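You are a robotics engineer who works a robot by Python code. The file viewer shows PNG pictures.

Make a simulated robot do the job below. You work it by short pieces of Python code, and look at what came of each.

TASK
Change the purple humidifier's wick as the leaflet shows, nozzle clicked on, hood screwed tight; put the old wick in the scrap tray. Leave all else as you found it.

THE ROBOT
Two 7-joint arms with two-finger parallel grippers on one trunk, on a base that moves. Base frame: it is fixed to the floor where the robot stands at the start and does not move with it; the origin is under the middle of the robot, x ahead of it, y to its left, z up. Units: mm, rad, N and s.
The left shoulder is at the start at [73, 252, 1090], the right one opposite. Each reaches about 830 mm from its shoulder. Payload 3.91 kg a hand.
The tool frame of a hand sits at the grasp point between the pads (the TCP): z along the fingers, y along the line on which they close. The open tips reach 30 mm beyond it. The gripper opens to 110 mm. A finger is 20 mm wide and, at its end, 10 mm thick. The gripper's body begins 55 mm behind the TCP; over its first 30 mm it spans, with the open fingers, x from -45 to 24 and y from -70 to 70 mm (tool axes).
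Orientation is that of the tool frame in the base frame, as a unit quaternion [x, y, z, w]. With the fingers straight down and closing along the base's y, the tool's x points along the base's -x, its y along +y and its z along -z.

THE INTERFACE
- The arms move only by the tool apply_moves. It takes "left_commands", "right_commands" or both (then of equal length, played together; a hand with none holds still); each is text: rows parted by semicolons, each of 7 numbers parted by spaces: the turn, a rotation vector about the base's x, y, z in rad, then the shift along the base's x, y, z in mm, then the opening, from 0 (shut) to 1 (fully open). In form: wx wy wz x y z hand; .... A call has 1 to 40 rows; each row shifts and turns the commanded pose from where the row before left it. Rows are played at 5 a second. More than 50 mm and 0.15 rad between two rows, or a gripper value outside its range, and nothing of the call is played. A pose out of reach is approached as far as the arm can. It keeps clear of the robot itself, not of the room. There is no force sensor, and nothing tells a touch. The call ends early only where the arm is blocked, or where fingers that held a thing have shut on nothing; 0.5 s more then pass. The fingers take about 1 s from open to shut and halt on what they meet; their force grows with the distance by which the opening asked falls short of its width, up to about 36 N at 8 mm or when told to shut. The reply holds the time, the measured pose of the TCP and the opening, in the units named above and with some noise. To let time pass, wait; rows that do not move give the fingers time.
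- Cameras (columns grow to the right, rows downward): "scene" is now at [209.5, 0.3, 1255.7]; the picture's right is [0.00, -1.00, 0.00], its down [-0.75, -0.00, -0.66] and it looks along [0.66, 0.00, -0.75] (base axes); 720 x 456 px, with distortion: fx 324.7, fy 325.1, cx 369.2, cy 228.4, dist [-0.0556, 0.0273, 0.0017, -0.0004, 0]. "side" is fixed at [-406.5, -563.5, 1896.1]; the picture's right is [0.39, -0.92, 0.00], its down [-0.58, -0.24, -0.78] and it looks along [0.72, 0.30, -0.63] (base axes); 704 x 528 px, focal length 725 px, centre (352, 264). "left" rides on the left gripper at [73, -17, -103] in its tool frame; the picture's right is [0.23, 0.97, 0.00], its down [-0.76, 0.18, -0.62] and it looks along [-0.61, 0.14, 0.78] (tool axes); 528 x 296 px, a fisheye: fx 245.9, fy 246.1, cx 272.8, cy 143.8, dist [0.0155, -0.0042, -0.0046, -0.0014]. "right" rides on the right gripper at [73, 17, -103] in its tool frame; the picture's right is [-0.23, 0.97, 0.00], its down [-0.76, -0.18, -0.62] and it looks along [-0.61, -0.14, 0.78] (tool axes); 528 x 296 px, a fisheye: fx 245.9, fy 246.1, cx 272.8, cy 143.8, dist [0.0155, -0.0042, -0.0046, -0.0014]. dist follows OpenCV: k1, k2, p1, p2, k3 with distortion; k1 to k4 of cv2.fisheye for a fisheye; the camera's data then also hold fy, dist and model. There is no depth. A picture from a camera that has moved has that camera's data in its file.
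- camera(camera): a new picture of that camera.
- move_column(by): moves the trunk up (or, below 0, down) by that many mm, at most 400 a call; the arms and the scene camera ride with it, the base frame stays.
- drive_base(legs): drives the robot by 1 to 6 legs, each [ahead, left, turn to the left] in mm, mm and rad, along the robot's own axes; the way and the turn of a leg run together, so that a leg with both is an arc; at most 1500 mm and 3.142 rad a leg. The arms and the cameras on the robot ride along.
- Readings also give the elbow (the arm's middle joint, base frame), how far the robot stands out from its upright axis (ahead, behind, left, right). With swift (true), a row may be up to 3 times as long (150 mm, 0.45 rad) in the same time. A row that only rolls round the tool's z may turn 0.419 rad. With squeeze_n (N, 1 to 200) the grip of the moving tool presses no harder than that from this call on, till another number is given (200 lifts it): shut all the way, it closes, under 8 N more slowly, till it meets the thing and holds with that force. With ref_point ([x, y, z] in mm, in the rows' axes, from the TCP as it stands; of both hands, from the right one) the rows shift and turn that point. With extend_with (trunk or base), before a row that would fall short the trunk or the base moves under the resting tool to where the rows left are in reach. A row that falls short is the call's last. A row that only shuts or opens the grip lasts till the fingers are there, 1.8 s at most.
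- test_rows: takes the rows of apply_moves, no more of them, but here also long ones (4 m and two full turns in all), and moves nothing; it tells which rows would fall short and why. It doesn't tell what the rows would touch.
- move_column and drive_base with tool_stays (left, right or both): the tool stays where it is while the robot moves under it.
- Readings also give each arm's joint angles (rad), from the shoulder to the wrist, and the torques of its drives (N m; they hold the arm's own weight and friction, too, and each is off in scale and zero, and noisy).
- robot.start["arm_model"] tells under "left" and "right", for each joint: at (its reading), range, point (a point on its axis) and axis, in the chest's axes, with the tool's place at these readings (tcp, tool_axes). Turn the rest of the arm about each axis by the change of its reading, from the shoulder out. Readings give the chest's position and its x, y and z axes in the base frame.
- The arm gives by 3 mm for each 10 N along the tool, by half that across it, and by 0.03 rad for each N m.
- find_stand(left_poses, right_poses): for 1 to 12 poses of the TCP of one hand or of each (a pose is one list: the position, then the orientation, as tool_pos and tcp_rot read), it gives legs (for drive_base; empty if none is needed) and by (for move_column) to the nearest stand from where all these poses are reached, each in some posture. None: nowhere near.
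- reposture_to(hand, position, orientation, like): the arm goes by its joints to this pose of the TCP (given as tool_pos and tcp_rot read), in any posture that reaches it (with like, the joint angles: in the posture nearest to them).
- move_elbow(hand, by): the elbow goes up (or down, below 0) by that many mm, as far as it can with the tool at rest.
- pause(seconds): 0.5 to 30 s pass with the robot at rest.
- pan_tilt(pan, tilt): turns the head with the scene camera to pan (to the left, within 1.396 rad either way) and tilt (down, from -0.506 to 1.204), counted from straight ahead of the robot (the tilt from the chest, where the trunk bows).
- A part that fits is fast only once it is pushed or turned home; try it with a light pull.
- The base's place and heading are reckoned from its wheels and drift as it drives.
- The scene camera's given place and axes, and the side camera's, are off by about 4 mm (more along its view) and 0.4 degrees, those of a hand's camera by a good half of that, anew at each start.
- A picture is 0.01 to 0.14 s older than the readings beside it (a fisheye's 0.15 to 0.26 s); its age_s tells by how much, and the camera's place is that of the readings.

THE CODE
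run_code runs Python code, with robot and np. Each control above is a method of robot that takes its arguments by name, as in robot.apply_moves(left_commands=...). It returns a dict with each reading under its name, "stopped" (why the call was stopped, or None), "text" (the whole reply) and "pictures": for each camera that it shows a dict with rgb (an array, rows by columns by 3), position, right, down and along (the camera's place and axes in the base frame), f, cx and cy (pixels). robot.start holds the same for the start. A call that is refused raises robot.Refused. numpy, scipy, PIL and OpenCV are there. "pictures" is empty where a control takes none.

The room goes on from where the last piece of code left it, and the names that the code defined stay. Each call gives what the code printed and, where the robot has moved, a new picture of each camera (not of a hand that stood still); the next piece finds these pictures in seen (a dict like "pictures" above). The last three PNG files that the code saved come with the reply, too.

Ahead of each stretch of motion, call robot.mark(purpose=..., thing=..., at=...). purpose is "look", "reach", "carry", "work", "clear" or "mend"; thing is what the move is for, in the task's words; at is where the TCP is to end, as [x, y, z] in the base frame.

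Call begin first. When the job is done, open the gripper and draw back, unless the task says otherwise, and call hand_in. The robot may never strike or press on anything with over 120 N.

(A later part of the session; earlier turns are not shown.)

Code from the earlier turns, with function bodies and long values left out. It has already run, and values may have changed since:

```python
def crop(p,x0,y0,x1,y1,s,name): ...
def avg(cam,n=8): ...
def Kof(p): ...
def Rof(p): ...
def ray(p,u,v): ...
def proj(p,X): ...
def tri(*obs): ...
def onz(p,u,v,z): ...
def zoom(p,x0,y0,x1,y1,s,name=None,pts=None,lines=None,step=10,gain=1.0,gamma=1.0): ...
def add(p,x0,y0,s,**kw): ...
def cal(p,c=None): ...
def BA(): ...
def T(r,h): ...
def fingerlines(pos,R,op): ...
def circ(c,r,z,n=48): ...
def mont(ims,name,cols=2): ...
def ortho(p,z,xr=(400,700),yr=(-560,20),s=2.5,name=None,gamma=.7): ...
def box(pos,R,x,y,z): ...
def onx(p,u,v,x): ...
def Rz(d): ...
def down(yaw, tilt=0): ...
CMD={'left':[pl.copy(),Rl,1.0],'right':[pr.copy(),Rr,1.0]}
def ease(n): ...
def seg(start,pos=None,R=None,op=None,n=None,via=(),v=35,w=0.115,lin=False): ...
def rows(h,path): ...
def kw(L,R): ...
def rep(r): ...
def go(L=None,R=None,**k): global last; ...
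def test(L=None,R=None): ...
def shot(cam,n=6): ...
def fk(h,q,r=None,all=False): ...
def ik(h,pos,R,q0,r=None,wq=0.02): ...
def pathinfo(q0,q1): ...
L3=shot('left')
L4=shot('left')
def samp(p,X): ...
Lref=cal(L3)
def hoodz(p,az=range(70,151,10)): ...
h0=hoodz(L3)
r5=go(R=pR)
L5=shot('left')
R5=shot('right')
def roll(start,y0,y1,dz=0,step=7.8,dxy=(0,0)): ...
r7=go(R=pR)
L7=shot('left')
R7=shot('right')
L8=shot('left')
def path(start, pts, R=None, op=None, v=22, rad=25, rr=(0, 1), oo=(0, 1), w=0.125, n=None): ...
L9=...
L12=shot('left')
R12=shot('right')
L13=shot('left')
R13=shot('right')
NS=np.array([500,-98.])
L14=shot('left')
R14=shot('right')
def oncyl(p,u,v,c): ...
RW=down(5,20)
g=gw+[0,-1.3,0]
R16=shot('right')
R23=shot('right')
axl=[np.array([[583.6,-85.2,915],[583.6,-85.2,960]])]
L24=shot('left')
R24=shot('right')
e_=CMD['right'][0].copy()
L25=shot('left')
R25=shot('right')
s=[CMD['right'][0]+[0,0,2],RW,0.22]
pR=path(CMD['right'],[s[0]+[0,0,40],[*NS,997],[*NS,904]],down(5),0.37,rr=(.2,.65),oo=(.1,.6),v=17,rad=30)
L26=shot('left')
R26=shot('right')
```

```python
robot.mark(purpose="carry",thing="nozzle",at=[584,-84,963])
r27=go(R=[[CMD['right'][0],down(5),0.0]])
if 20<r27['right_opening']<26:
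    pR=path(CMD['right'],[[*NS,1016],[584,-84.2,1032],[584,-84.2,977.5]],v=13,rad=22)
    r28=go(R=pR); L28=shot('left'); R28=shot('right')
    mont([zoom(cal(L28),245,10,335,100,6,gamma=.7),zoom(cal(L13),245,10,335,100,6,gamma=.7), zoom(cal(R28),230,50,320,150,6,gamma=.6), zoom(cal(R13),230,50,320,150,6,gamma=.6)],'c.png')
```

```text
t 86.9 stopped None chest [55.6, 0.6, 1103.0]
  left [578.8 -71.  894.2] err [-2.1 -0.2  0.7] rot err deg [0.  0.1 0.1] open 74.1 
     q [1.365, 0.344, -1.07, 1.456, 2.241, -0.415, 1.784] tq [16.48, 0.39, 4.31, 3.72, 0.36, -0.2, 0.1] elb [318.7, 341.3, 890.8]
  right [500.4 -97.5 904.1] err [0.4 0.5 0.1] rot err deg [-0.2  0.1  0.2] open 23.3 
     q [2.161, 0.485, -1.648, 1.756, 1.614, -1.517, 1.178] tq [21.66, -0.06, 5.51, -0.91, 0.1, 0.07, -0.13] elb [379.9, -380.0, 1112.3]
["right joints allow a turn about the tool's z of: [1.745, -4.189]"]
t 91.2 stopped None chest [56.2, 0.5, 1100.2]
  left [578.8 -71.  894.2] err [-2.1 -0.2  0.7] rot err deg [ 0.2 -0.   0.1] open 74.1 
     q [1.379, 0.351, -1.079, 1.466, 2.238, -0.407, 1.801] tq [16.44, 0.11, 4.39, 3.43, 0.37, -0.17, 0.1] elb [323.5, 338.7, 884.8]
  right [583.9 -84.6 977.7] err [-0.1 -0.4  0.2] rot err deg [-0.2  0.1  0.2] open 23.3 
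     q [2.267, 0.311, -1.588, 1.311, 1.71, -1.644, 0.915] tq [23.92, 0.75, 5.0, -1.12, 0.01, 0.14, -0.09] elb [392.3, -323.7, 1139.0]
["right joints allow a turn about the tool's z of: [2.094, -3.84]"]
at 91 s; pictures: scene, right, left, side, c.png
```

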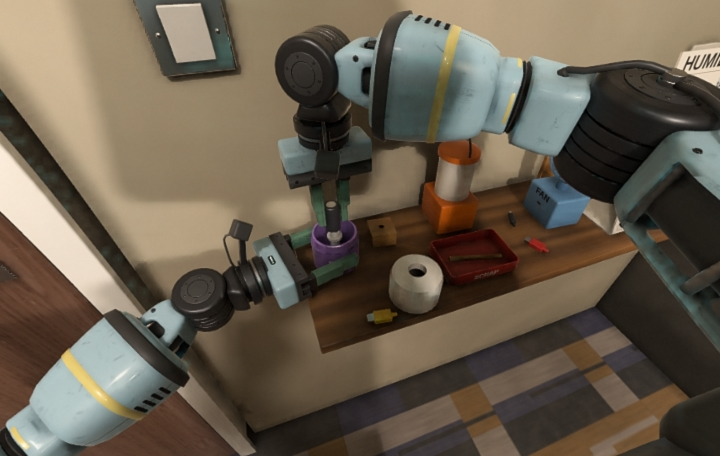

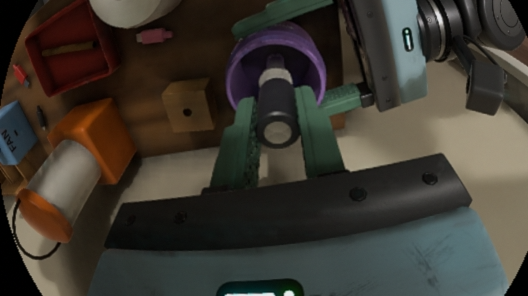

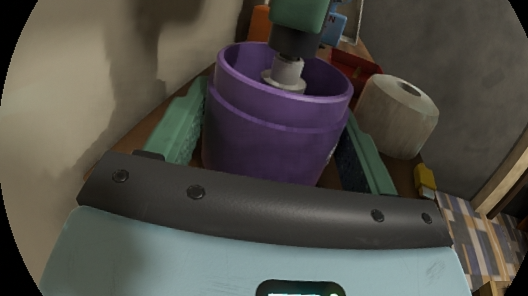

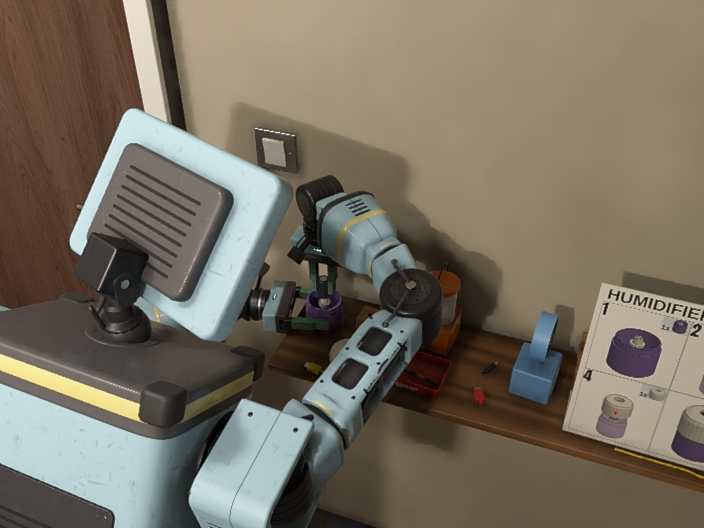

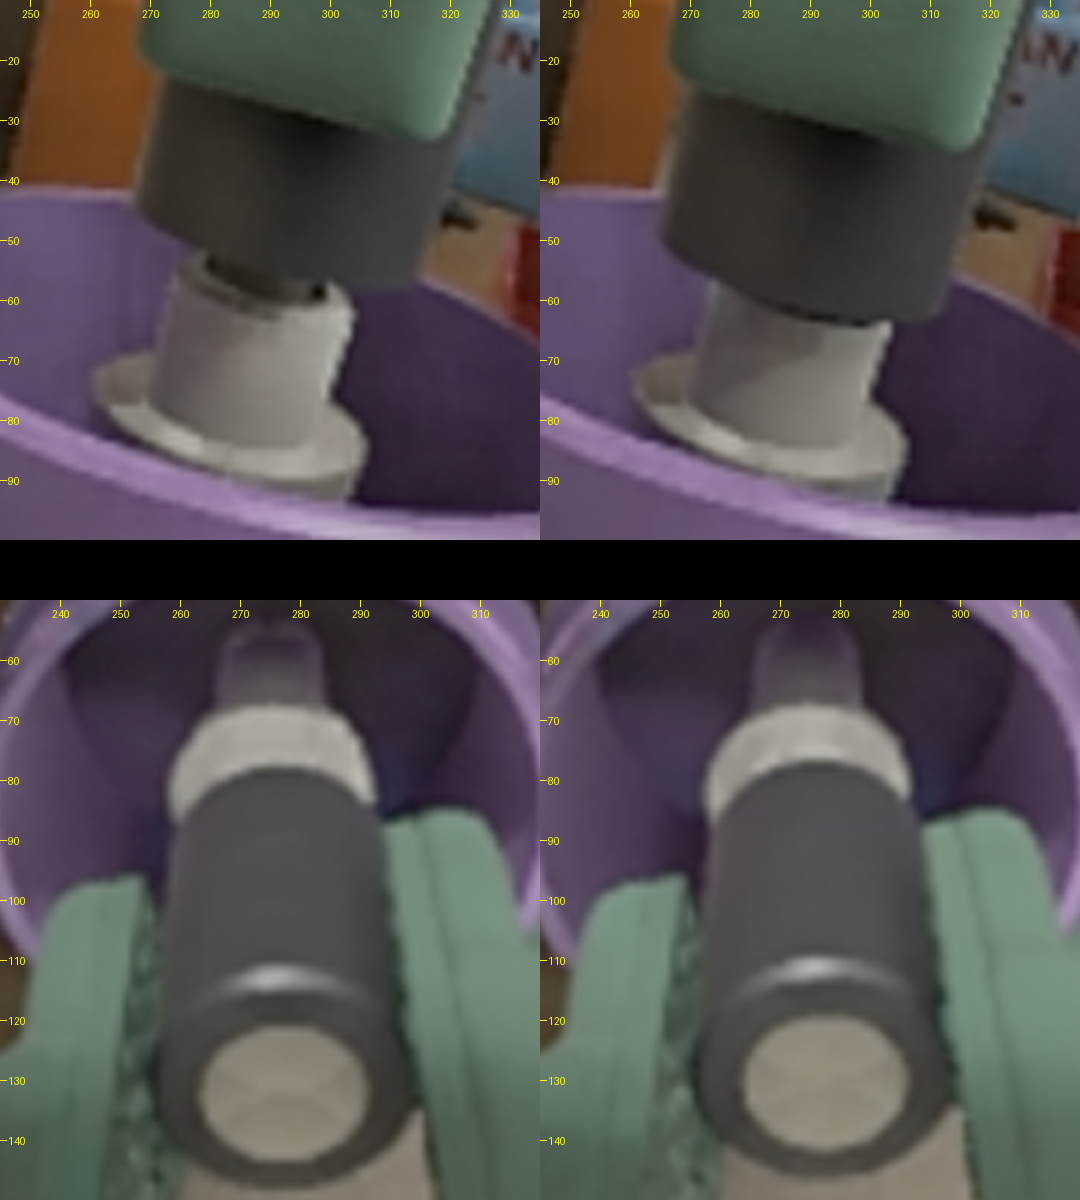

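```python
robot.mark(purpose="work",thing="nozzle",at=[584,-84,961])
r29=go(R=seg(CMD['right'],[583.9,-84.1,953],n=10,lin=True)); L29=shot('left'); R29=shot('right')
mont([zoom(cal(L29),245,30,335,120,6,gamma=.7),zoom(cal(L12),245,30,335,120,6,gamma=.7), zoom(cal(R29),230,50,320,150,6,gamma=.6), zoom(cal(R12),230,50,320,150,6,gamma=.6)],'c.png')
```

```text
t 93.3 stopped None chest [54.6, 0.2, 1098.5]
  left [578.7 -70.6 894. ] err [-2.2  0.2  0.5] rot err deg [0.  0.1 0.1] open 73.9 
     q [1.377, 0.349, -1.075, 1.463, 2.239, -0.408, 1.799] tq [17.5, -1.27, 3.81, 5.07, 0.4, -0.65, 0.07] elb [323.5, 338.7, 884.8]
  right [583.7 -84.3 960.3] err [-0.2 -0.2  7.3] rot err deg [-0.3 -0.   0. ] open 23.2 
     q [2.238, 0.316, -1.593, 1.321, 1.686, -1.623, 0.918] tq [14.26, -1.27, 1.81, -0.76, 0.03, 1.14, -0.07] elb [393.8, -327.4, 1132.9]
["right joints allow a turn about the tool's z of: [2.094, -3.84]"]
at 93 s; pictures: scene, right, left, side, c.png
```

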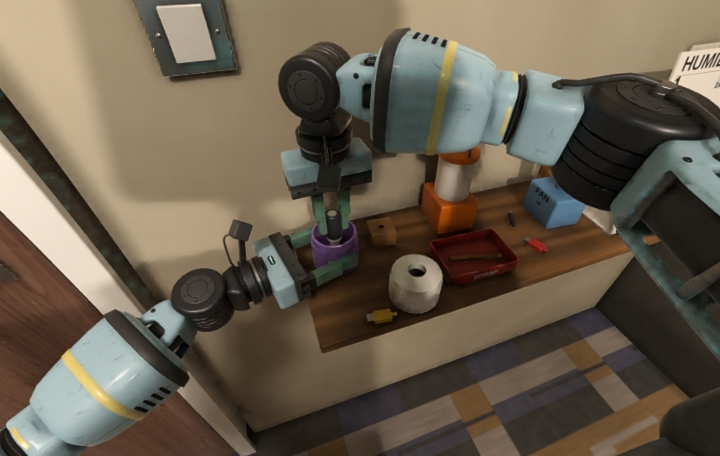

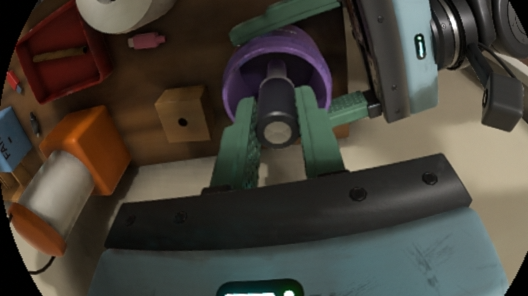

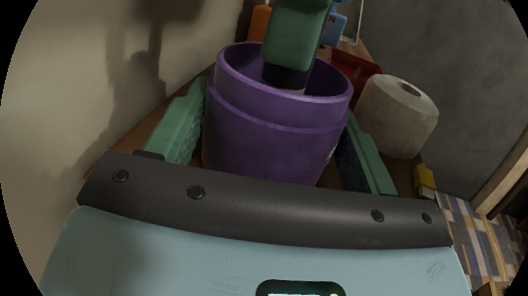

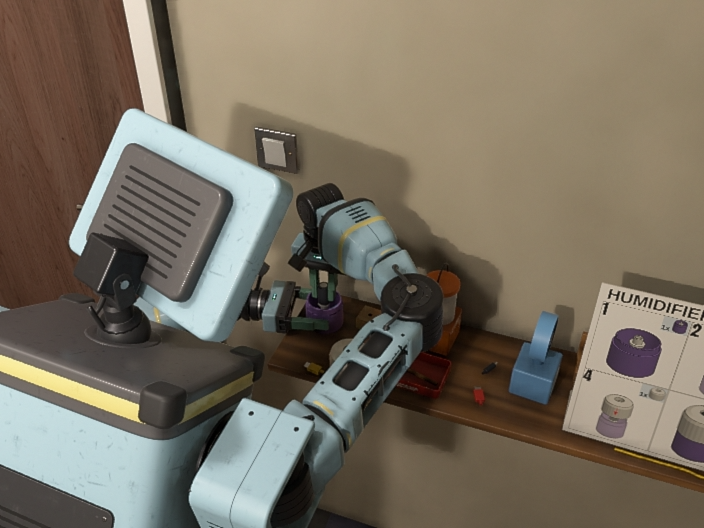

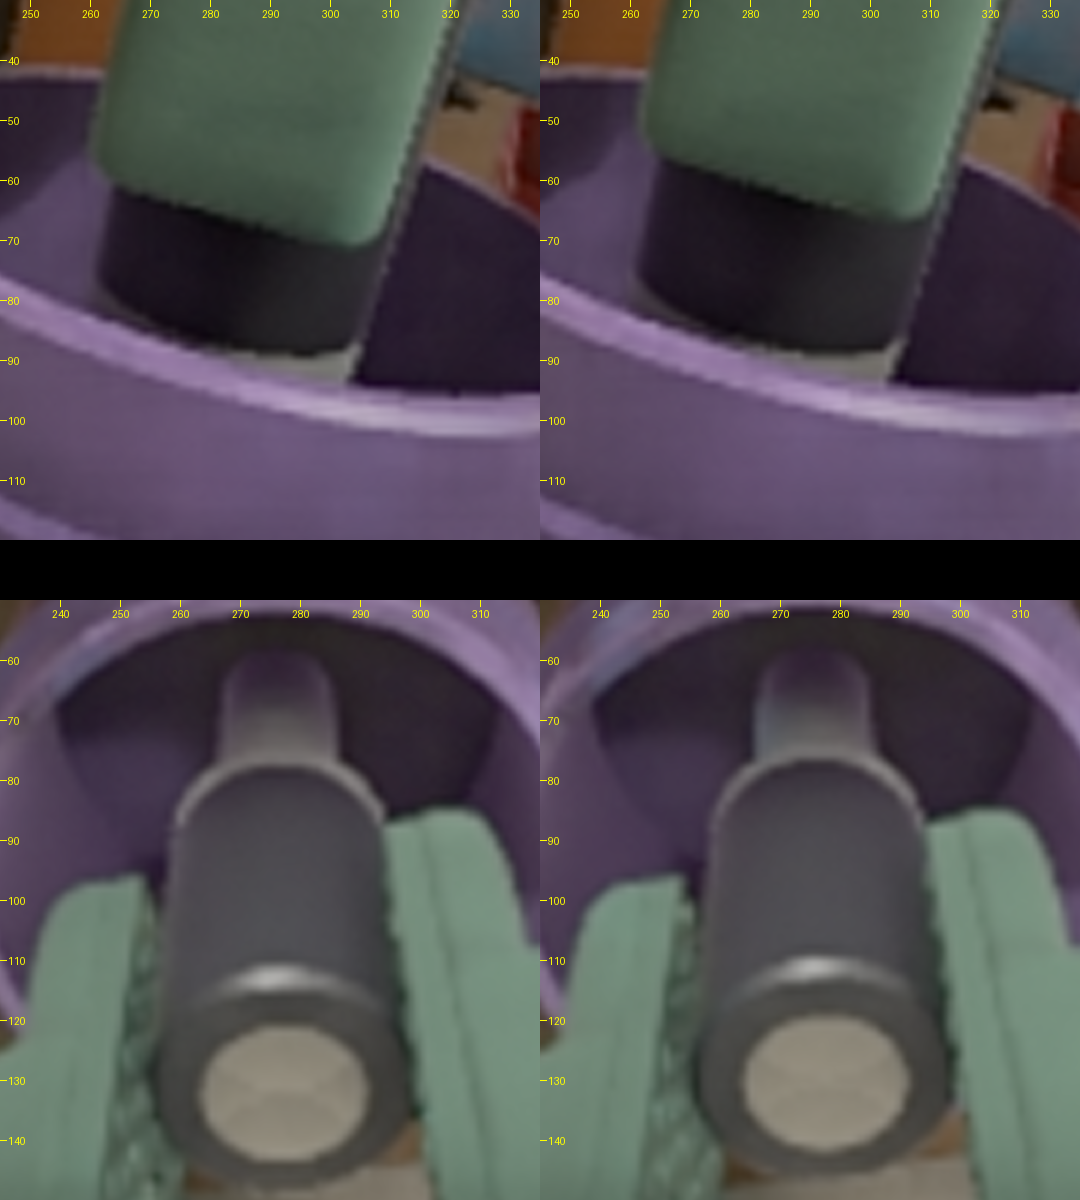

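```python
r30=go(R=seg(CMD['right'],[583.9,-84.1,964.3],n=5)); L30=shot('left'); R30=shot('right')
mont([zoom(cal(L30),245,30,335,120,6,gamma=.7),zoom(cal(L29),245,30,335,120,6,gamma=.7), zoom(cal(R30),230,50,320,150,6,gamma=.6), zoom(cal(R29),230,50,320,150,6,gamma=.6)],'c.png')
mont([zoom(cal(R14),60,20,220,190,4,gamma=.7),zoom(cal(R26),60,20,220,190,4,gamma=.7),zoom(cal(L30),340,60,460,170,6,gamma=.7)],'a.png',cols=3)
```

```text
t 94.7 stopped None chest [55.4, -0.5, 1100.1]
  left [579.9 -71.3 895.1] err [-1.  -0.5  1.6] rot err deg [-0.  -0.1  0.1] open 73.9 
     q [1.379, 0.351, -1.075, 1.468, 2.239, -0.407, 1.799] tq [14.93, -0.09, 3.14, 3.69, 0.19, -0.53, 0.01] elb [323.3, 344.3, 884.8]
  right [584.5 -84.7 962.8] err [ 0.6 -0.6 -1.5] rot err deg [-0.3  0.1  0. ] open 23.2 
     q [2.239, 0.314, -1.59, 1.319, 1.688, -1.63, 0.92] tq [26.48, -0.59, 6.11, -1.53, 0.17, 0.5, -0.13] elb [397.4, -325.7, 1132.4]
["right joints allow a turn about the tool's z of: [2.094, -3.84]"]
at 95 s; pictures: scene, left, side, c.png
```

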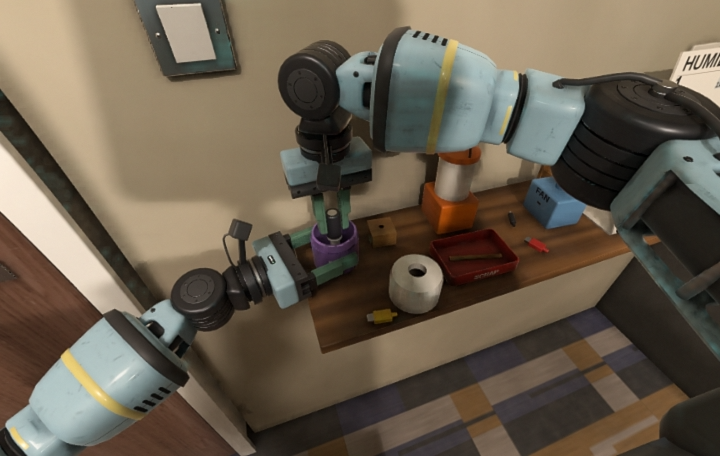

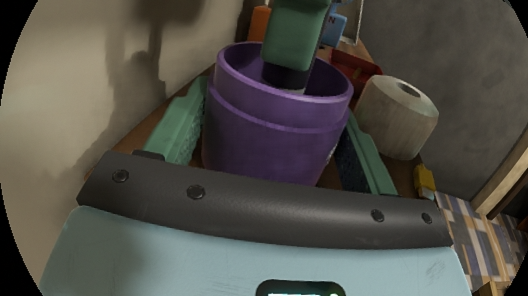

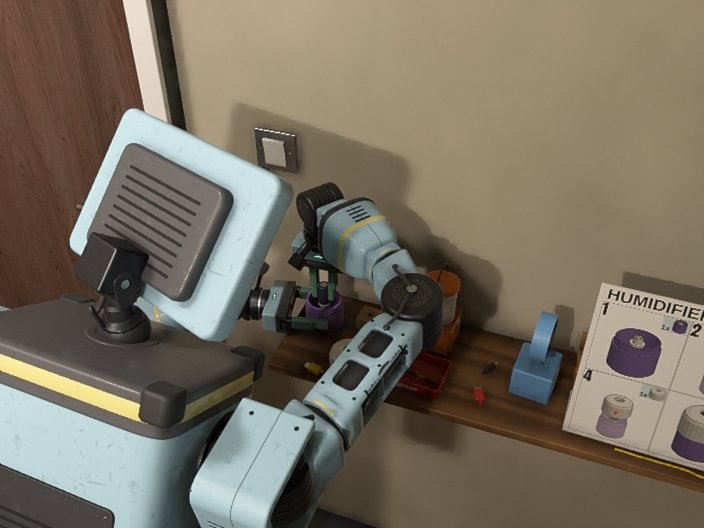

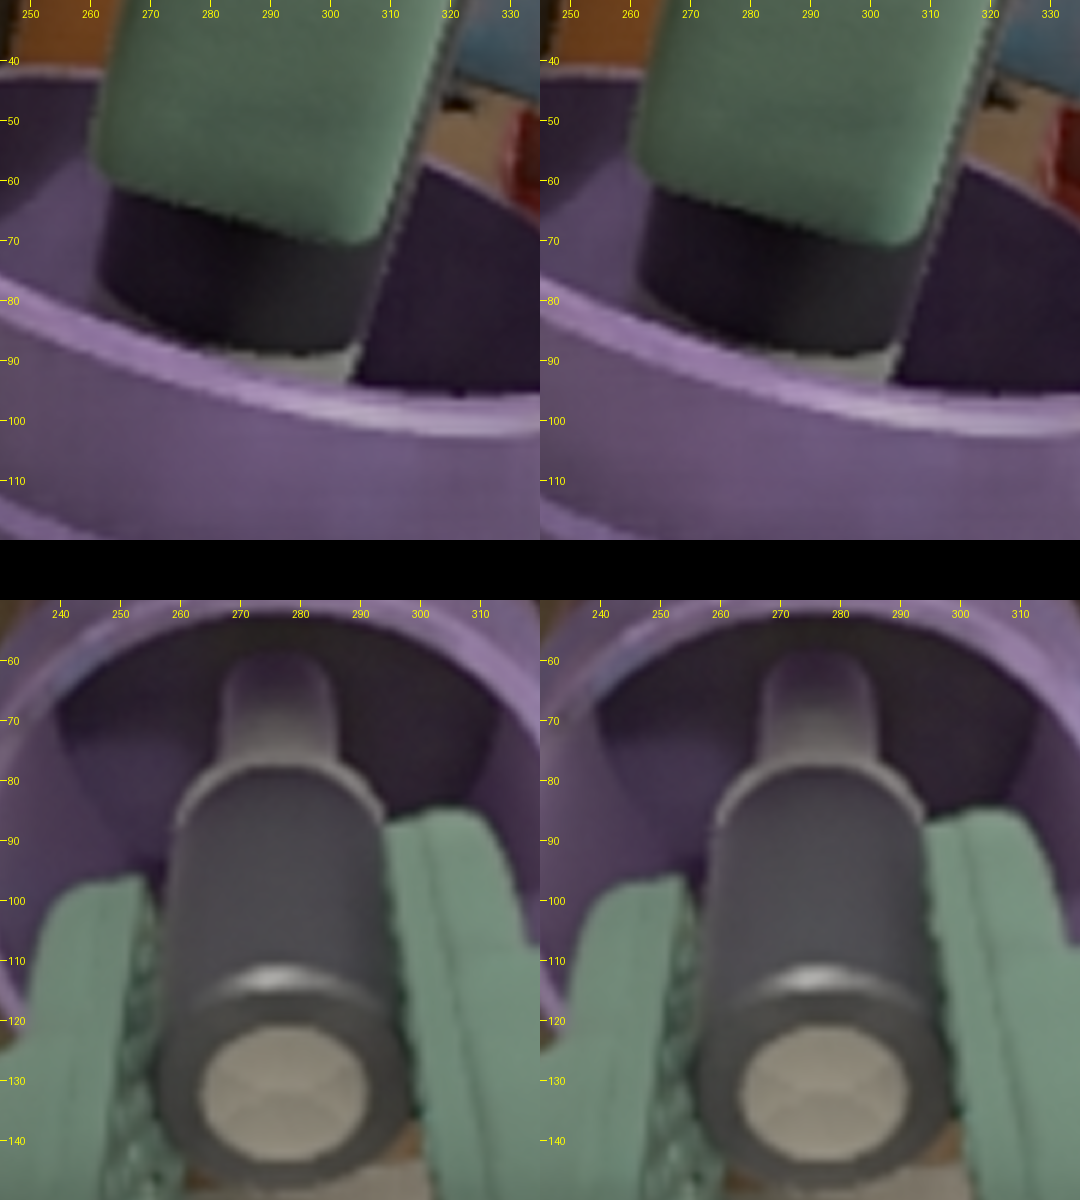

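```python
S30=shot('scene')
print(tri((cal(R26),121.5,125.5),(cal(L30),408.3,89.5),(cal(S30),416.7,269.7)))
robot.mark(purpose="clear",thing="nozzle",at=[584,-84,1005])
s=[np.array([583.9,-84.1,962.5]),down(5),0.38]; go(R=[s,s])
gh=np.array([482.7,-183.8,899.5])
robot.mark(purpose="reach",thing="hood",at=list(map(float,gh)))
pR=path(CMD['right'],[[583.9,-84.1,1016],[*gh[:2],1002],gh],down(130),0.88,rr=(.1,.8),oo=(.08,.6),v=18,rad=30)
t=robot.test_rows(**kw(None,pR))['text']; print(t,len(pR))
if t.startswith('every'):
    r31=go(R=pR); R31=shot('right'); L31=shot('left')
    mont([zoom(cal(R31),170,20,390,200,3.5,gamma=.7,step=20),zoom(cal(R7),170,20,390,200,3.5,gamma=.7,step=20),zoom(cal(L31),190,0,410,180,3.5,gamma=.7,step=20),zoom(cal(L9),190,0,410,180,3.5,gamma=.7,step=20)],'c.png')
```

```text
(array([ 482.2, -182.7,  909.1]), [3.4, 2.1, 1.4])
t 95.4 stopped None chest [55.2, -0.5, 1100.1]
  left [578.  -71.4 893.8] err [-2.9 -0.6  0.3] rot err deg [0.1 0.1 0.1] open 73.9 
     q [1.379, 0.351, -1.079, 1.466, 2.239, -0.407, 1.801] tq [16.39, 0.3, 4.42, 3.21, 0.29, -0.07, 0.08] elb [324.0, 340.8, 886.2]
  right [584.6 -84.3 962.9] err [ 0.7 -0.2  0.4] rot err deg [ 0.1 -0.2  0. ] open 42.0 
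     q [2.238, 0.319, -1.587, 1.325, 1.686, -1.623, 0.92] tq [23.54, 0.0, 4.87, -1.47, 0.08, 0.11, -0.12] elb [396.1, -328.6, 1131.4]
["right joints allow a turn about the tool's z of: [2.094, -3.84]"]
every row is in reach 30
t 101.7 stopped None chest [55.2, -0.5, 1100.6]
  left [578.5 -71.3 893.8] err [-2.4 -0.5  0.3] rot err deg [0.1 0.  0.2] open 73.9 
     q [1.377, 0.349, -1.077, 1.464, 2.238, -0.407, 1.799] tq [16.85, 0.79, 4.26, 3.71, 0.34, -0.18, 0.1] elb [324.9, 339.2, 887.0]
  right [ 482.9 -182.6  899.5] err [0.2 1.2 0. ] rot err deg [-0.1  0.2  0. ] open 96.1 
     q [2.075, 0.745, -1.536, 1.923, 1.557, -1.593, -1.093] tq [19.54, -0.22, 5.45, -0.66, 0.0, 0.15, -0.1] elb [338.0, -454.1, 1085.6]
["right joints allow a turn about the tool's z of: [4.014, -1.92]"]
at 102 s; pictures: scene, right, left, side, c.png
```

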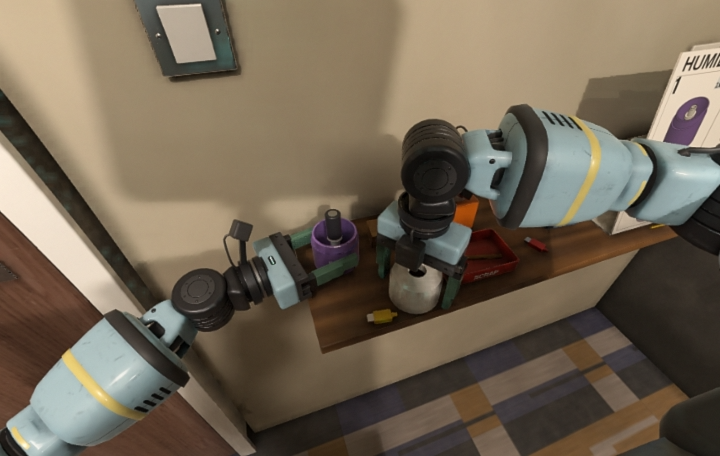

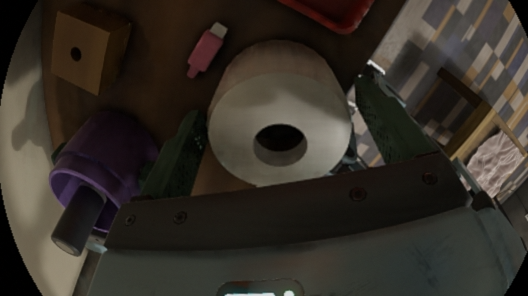

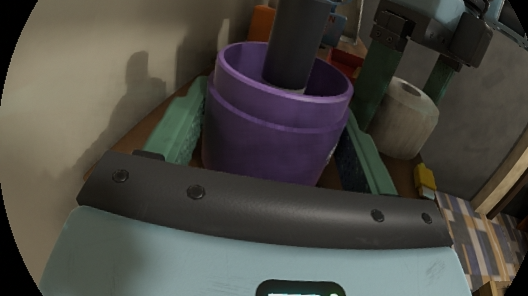

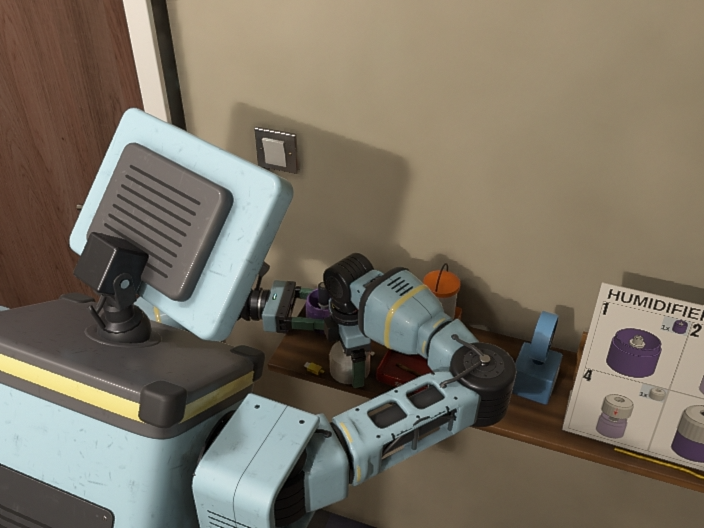

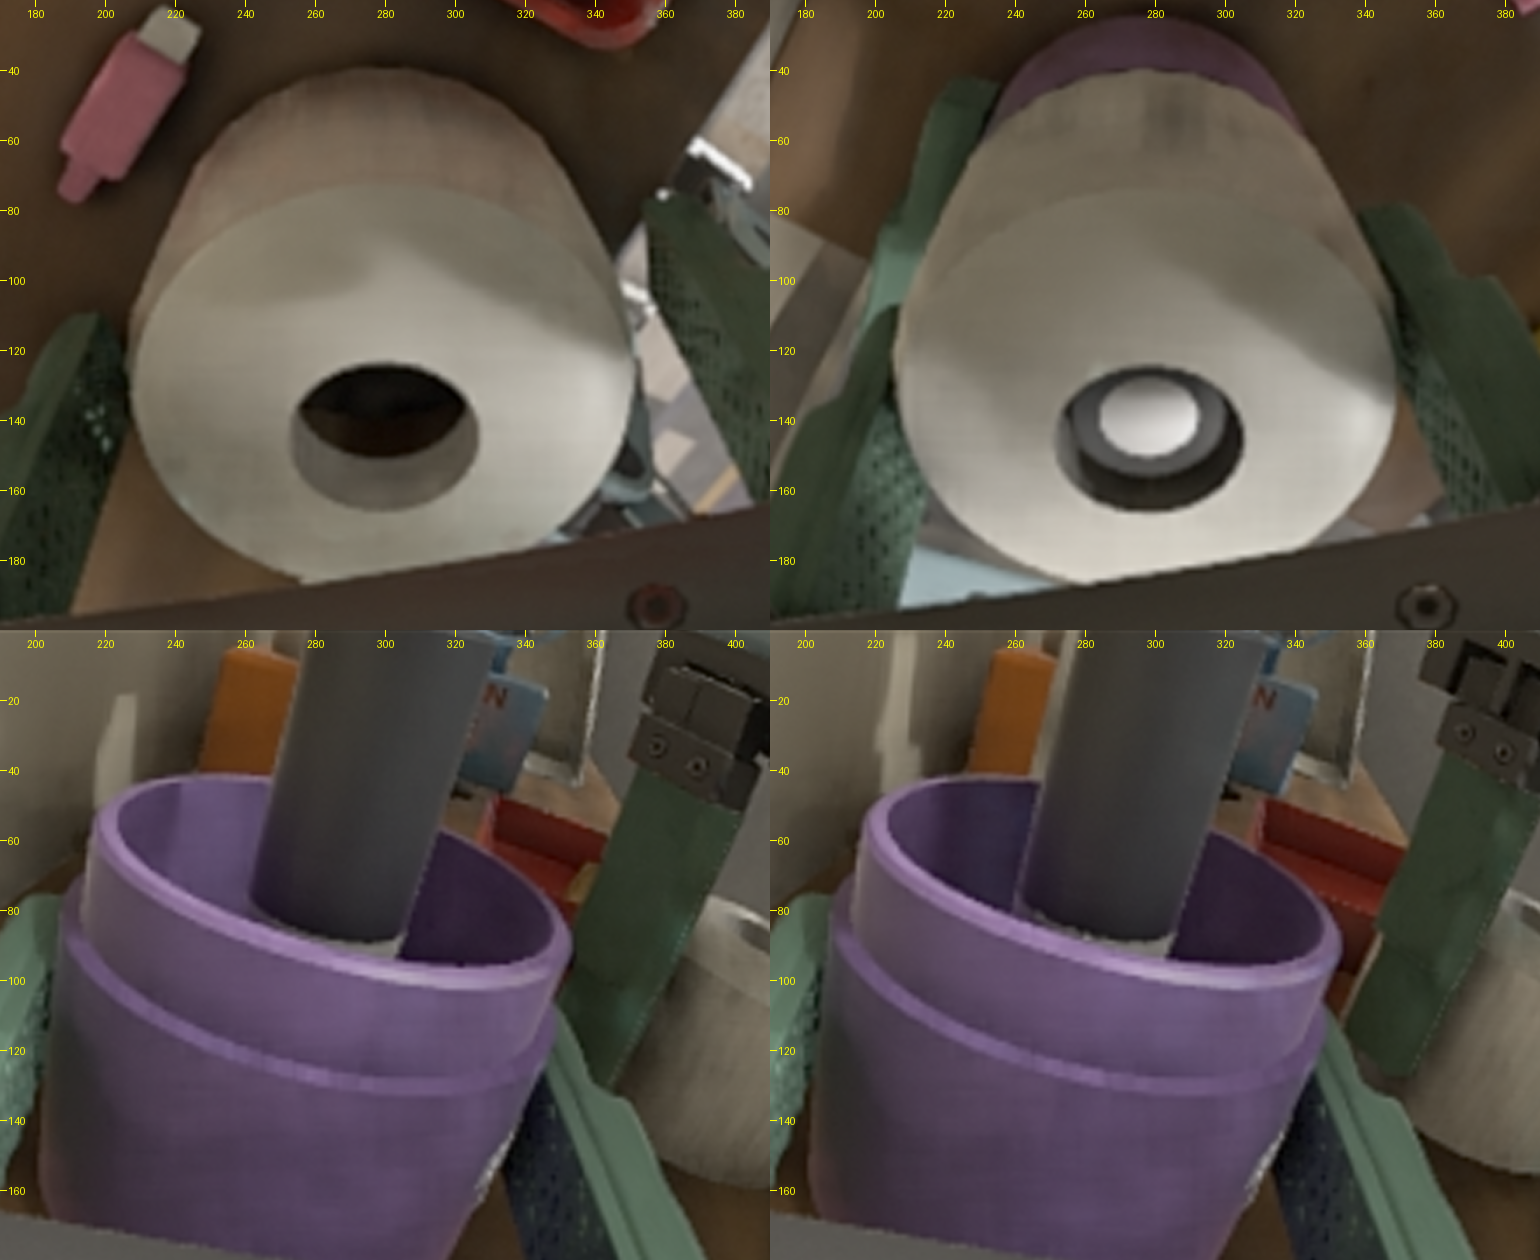

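```python
robot.mark(purpose="carry",thing="hood",at=[583.5,-85,958])
r32=go(R=[[gh+[-0.3,-0.4,0],down(130),0.0]])
if 72<r32['right_opening']<79:
    pR=path(CMD['right'],[[*gh[:2],1020],[583.3,-85,1026],[583.3,-85,971.5]],down(140),rr=(.2,.8),v=16,rad=28)
    t=robot.test_rows(**kw(None,pR))['text']; print(t,len(pR))
    if t.startswith('every'):
        r33=go(R=pR); R33=shot('right'); L33=shot('left'); S33=shot('scene')
        Ls=[circ([583.6,-85],35.2,923.5),circ([583.6,-85],38,928)]
        mont([zoom(cal(R33),170,0,390,180,3.5,gamma=.7,step=20),zoom(cal(R7),170,0,390,180,3.5,gamma=.7,step=20),zoom(cal(L33),190,0,410,180,3.5,gamma=.7,step=20,lines=Ls),zoom(cal(S33),290,180,380,280,6,gamma=.7)],'c.png')
```

```text
t 102.8 stopped None chest [55.2, -0.5, 1100.6]
  left [578.5 -71.3 893.8] err [-2.4 -0.5  0.3] rot err deg [0.  0.  0.2] open 73.9 
     q [1.377, 0.349, -1.077, 1.464, 2.238, -0.407, 1.799] tq [16.69, 0.53, 4.37, 3.54, 0.35, -0.17, 0.11] elb [324.9, 339.2, 887.0]
  right [ 483.1 -182.6  899.4] err [ 0.7  1.6 -0.1] rot err deg [0.  0.1 0. ] open 75.9 
     q [2.073, 0.745, -1.536, 1.923, 1.557, -1.593, -1.093] tq [19.48, 0.49, 5.43, -0.2, 0.11, 0.11, -0.13] elb [338.0, -454.1, 1085.6]
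["right joints allow a turn about the tool's z of: [4.014, -1.92]"]
every row is in reach 19
t 106.9 stopped None chest [54.6, -0.9, 1100.4]
  left [578.5 -71.3 893.8] err [-2.4 -0.5  0.3] rot err deg [0.1 0.  0. ] open 73.9 
     q [1.375, 0.349, -1.075, 1.463, 2.239, -0.408, 1.796] tq [16.63, 0.5, 4.33, 3.53, 0.36, -0.09, 0.11] elb [320.3, 341.4, 888.3]
  right [583.8 -85.6 971.2] err [ 0.5 -0.6 -0.3] rot err deg [0.1 0.1 0.3] open 75.9 
     q [2.18, 0.318, -1.475, 1.319, 1.616, -1.703, -1.438] tq [25.17, -0.17, 5.16, -0.81, 0.02, 0.14, -0.12] elb [397.3, -327.6, 1118.8]
["right joints allow a turn about the tool's z of: [4.363, -1.571]"]
at 107 s; pictures: scene, right, left, side, c.png
```

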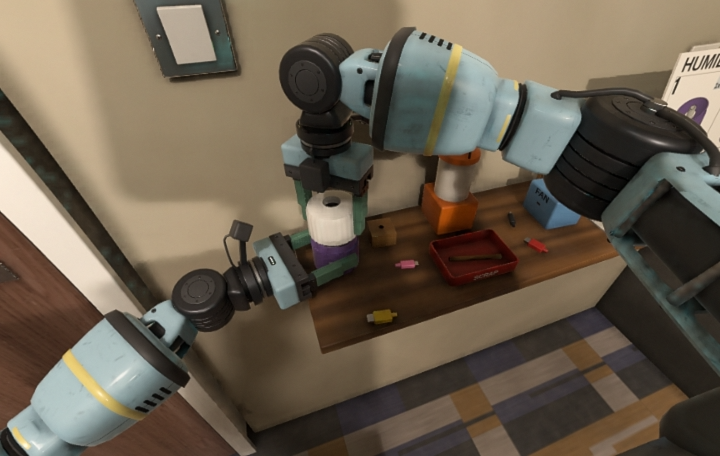

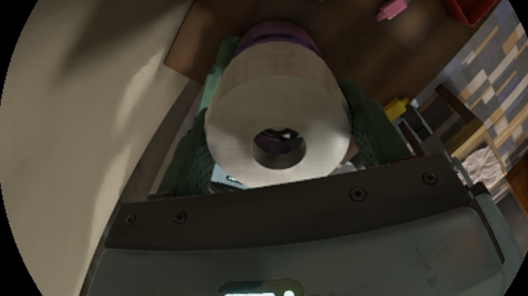

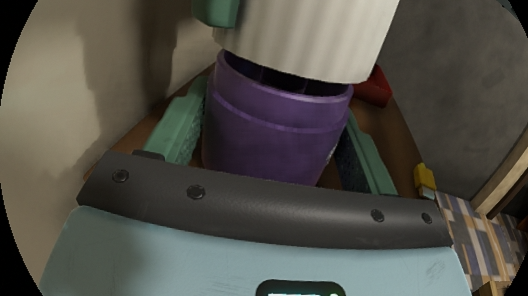

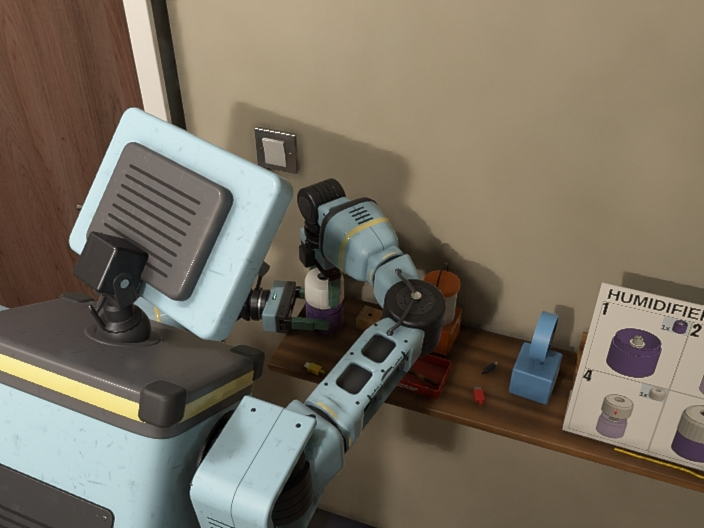

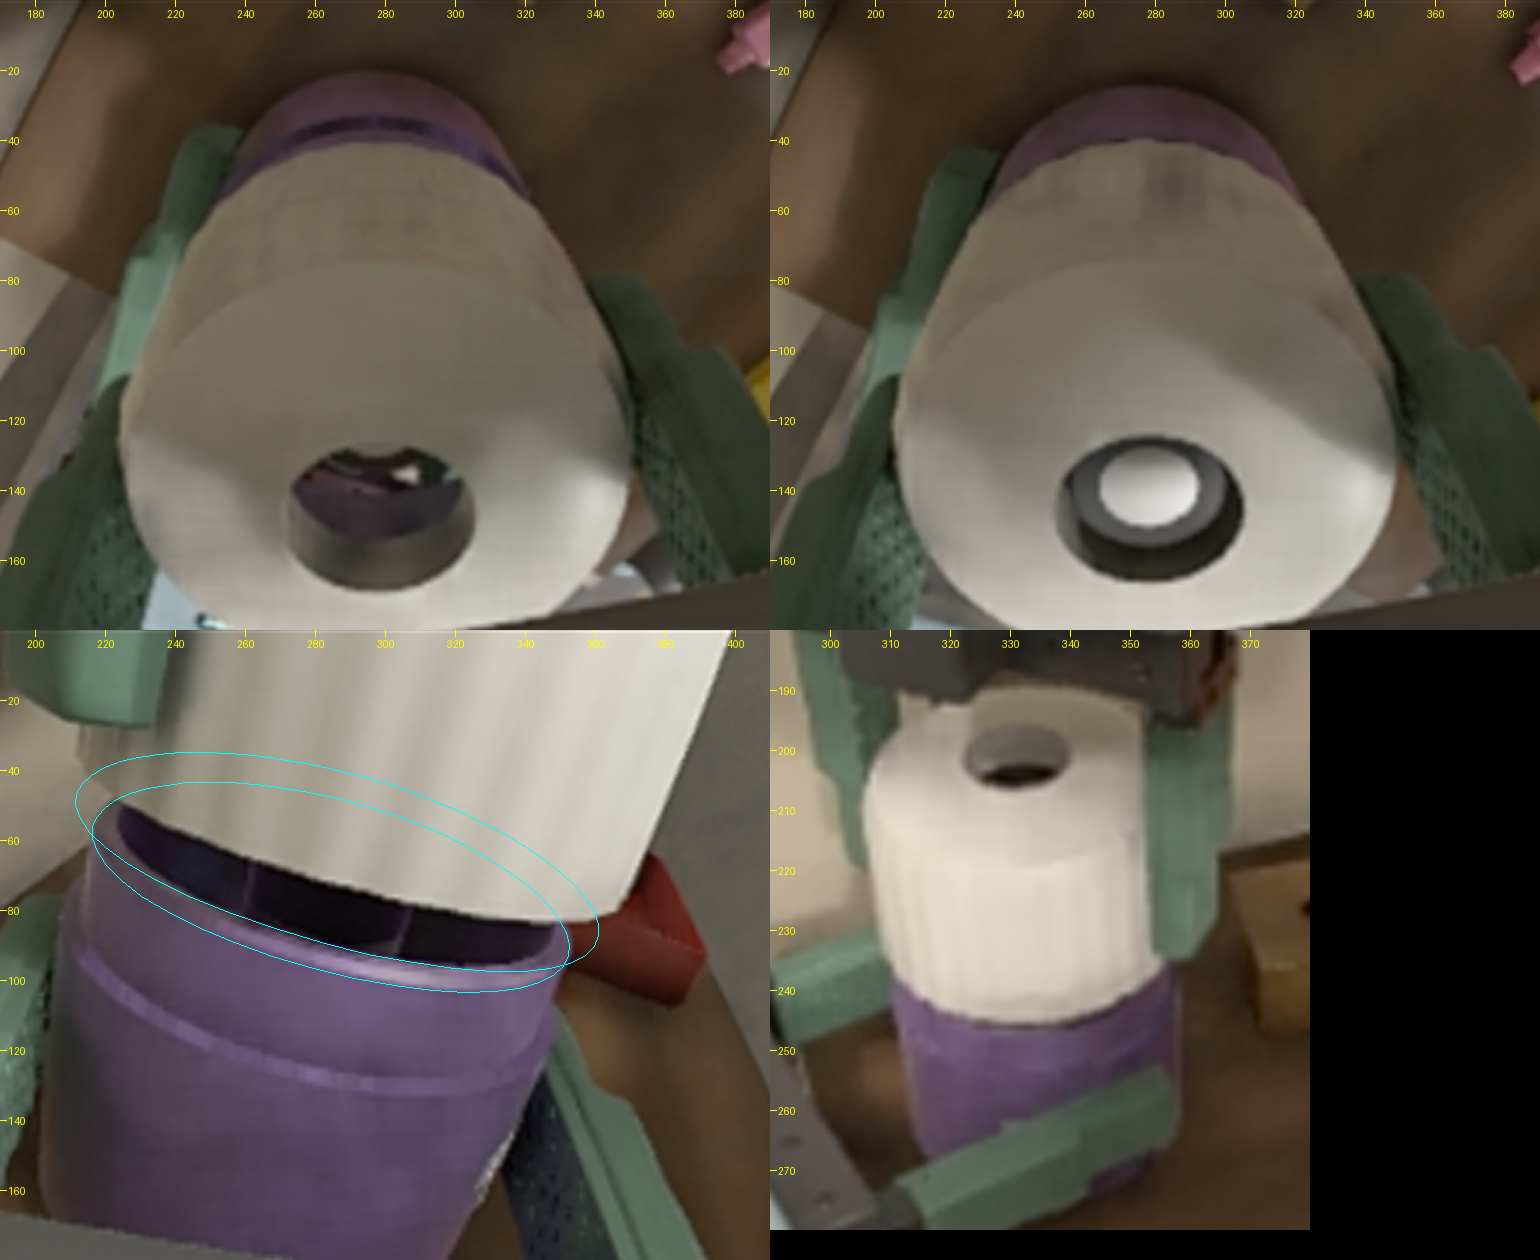

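```python
def sil(p,camp,c,z0,z1,side,r0=33,r1=43,ch=None):
    q=dict(camp); q['f32']=p['f32']; o=np.array(camp['position'])[:2]; v=np.array(c)-o; D=np.linalg.norm(v); v/=D; n=side*np.array([v[1],-v[0]])
    rs=np.arange(r0,r1,.05); zs=np.arange(z0,z1,.25); sn=rs/D; pts=np.array(c)+rs[:,None]*(n*np.sqrt(1-sn**2)[:,None]-v*sn[:,None])
    X=np.concatenate([np.broadcast_to(pts[None],(len(zs),len(rs),2)),np.broadcast_to(zs[:,None,None],(len(zs),len(rs),1))],-1)
    g_=samp(q,X).mean(0); d=np.linalg.norm(np.gradient(g_,axis=0),axis=1); ds=np.convolve(d,np.ones(15),'same'); i=ds.argmax(); sl=slice(max(i-15,0),i+16)
    return round((d[sl]*rs[sl]).sum()/d[sl].sum(),2),round(ds[i])
c0=[583.2,-85.6]
for nm,p in (('L3',L3),('L4',L4),('L5',L5),('L7',L7),('L8',L8),('L33',L33)): print(nm,'right sil',sil(p,Lref,c0,940,950,1),'left sil',sil(p,Lref,c0,933,937,-1,35,41))
for nm,p in (('R7',R7),('R5',R5),('R33',R33)):
    pc=cal(p); tcp=np.array({'R7':r7,'R5':r5,'R33':r33}[nm]['right_tool_pos'])
    print(nm,'tank',sil(p,pc,tcp[:2],866,880,1),sil(p,pc,tcp[:2],905,909,1),sil(p,pc,tcp[:2],888,903,-1),'hood',sil(p,pc,tcp[:2],tcp[2]-42,tcp[2]-35,1),sil(p,pc,tcp[:2],tcp[2]-42,tcp[2]-35,-1))
def edge3(p,az,rad,c):
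    q=dict(Lref); q['f32']=p['f32']; out=[]; zs=np.arange(900,945,.05)
    for a_ in az:
        aa=np.radians(np.arange(a_-5,a_+5,1.0)); X=np.stack(np.broadcast_arrays(c[0]+rad*np.cos(aa)[:,None],c[1]+rad*np.sin(aa)[:,None],zs[None]),-1)
        g_=np.gradient(samp(q,X)[...,1].mean(0)); i=np.convolve(g_,np.ones(25),'same').argmax(); w=np.clip(g_[i-25:i+25],0,None); out.append((w*zs[i-25:i+25]).sum()/w.sum())
    return np.array(out)
az=range(50,161,10)
for p in(L3,L7,L33): print(edge3(p,az,38.3,c0).round(1))
```

```text
L3 right sil (np.float64(39.89), 162) left sil (np.float64(37.78), 116)
L4 right sil (np.float64(39.92), 216) left sil (np.float64(37.65), 34)
L5 right sil (np.float64(39.92), 218) left sil (np.float64(35.28), 12)
L7 right sil (np.float64(40.06), 221) left sil (np.float64(40.45), 14)
L8 right sil (np.float64(40.25), 222) left sil (np.float64(37.84), 34)
L33 right sil (np.float64(39.91), 208) left sil (np.float64(37.84), 54)
R7 tank (np.float64(38.2), 23) (np.float64(38.8), 55) (np.float64(37.39), 35) hood (np.float64(38.83), 54) (np.float64(38.08), 47)
R5 tank (np.float64(38.54), 23) (np.float64(38.77), 57) (np.float64(36.75), 39) hood (np.float64(39.33), 62) (np.float64(37.55), 41)
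R33 tank (np.float64(34.2), 29) (np.float64(38.76), 48) (np.float64(34.55), 28) hood (np.float64(40.09), 32) (np.float64(37.28), 40)
[910.9 910.6 910.4 910.4 910.2 910.1 909.9 909.8 909.6 909.  908.6 907.4]
[914.7 914.4 914.3 914.2 914.  914.  913.9 913.7 913.5 913.2 912.6 911.5]
[941.7 933.7 933.7 933.7 933.7 933.6 933.5 933.4 933.4 933.2 932.8 932.2]
at 107 s; pictures: none, as the robot has not moved
```

```python
robot.mark(purpose="carry",thing="hood",at=[583.2,-85,952])
r34=go(R=seg(CMD['right'],[583.2,-85,951],n=8)); L34=shot('left'); R34=shot('right')
print((hoodz(L34)-h0).round(2))
mont([zoom(cal(R34),170,0,390,180,3.5,gamma=.7,step=20),zoom(cal(L34),190,0,410,180,3.5,gamma=.7,step=20)],'c.png')
```

```text
t 108.7 stopped None chest [53.9, -0.6, 1098.9]
  left [578.1 -71.3 893.6] err [-2.8 -0.5  0.1] rot err deg [0.  0.1 0.1] open 73.9 
     q [1.375, 0.349, -1.075, 1.463, 2.239, -0.408, 1.796] tq [17.02, -0.74, 4.67, 4.47, 0.42, -0.39, 0.02] elb [323.3, 340.1, 886.4]
  right [585.  -85.5 959.4] err [ 1.8 -0.5  8.4] rot err deg [ 0.4 -0.   0.3] open 75.7 
     q [2.176, 0.323, -1.503, 1.325, 1.62, -1.672, -1.44] tq [13.05, -0.39, 0.77, 0.17, 0.09, 0.42, -0.07] elb [397.3, -329.5, 1114.2]
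["right joints allow a turn about the tool's z of: [4.363, -1.571]"]
[ 8.81  9.32  9.83 10.37 10.79 11.12 11.48 11.9  12.  ]
at 109 s; pictures: scene, right, left, side, c.png
```

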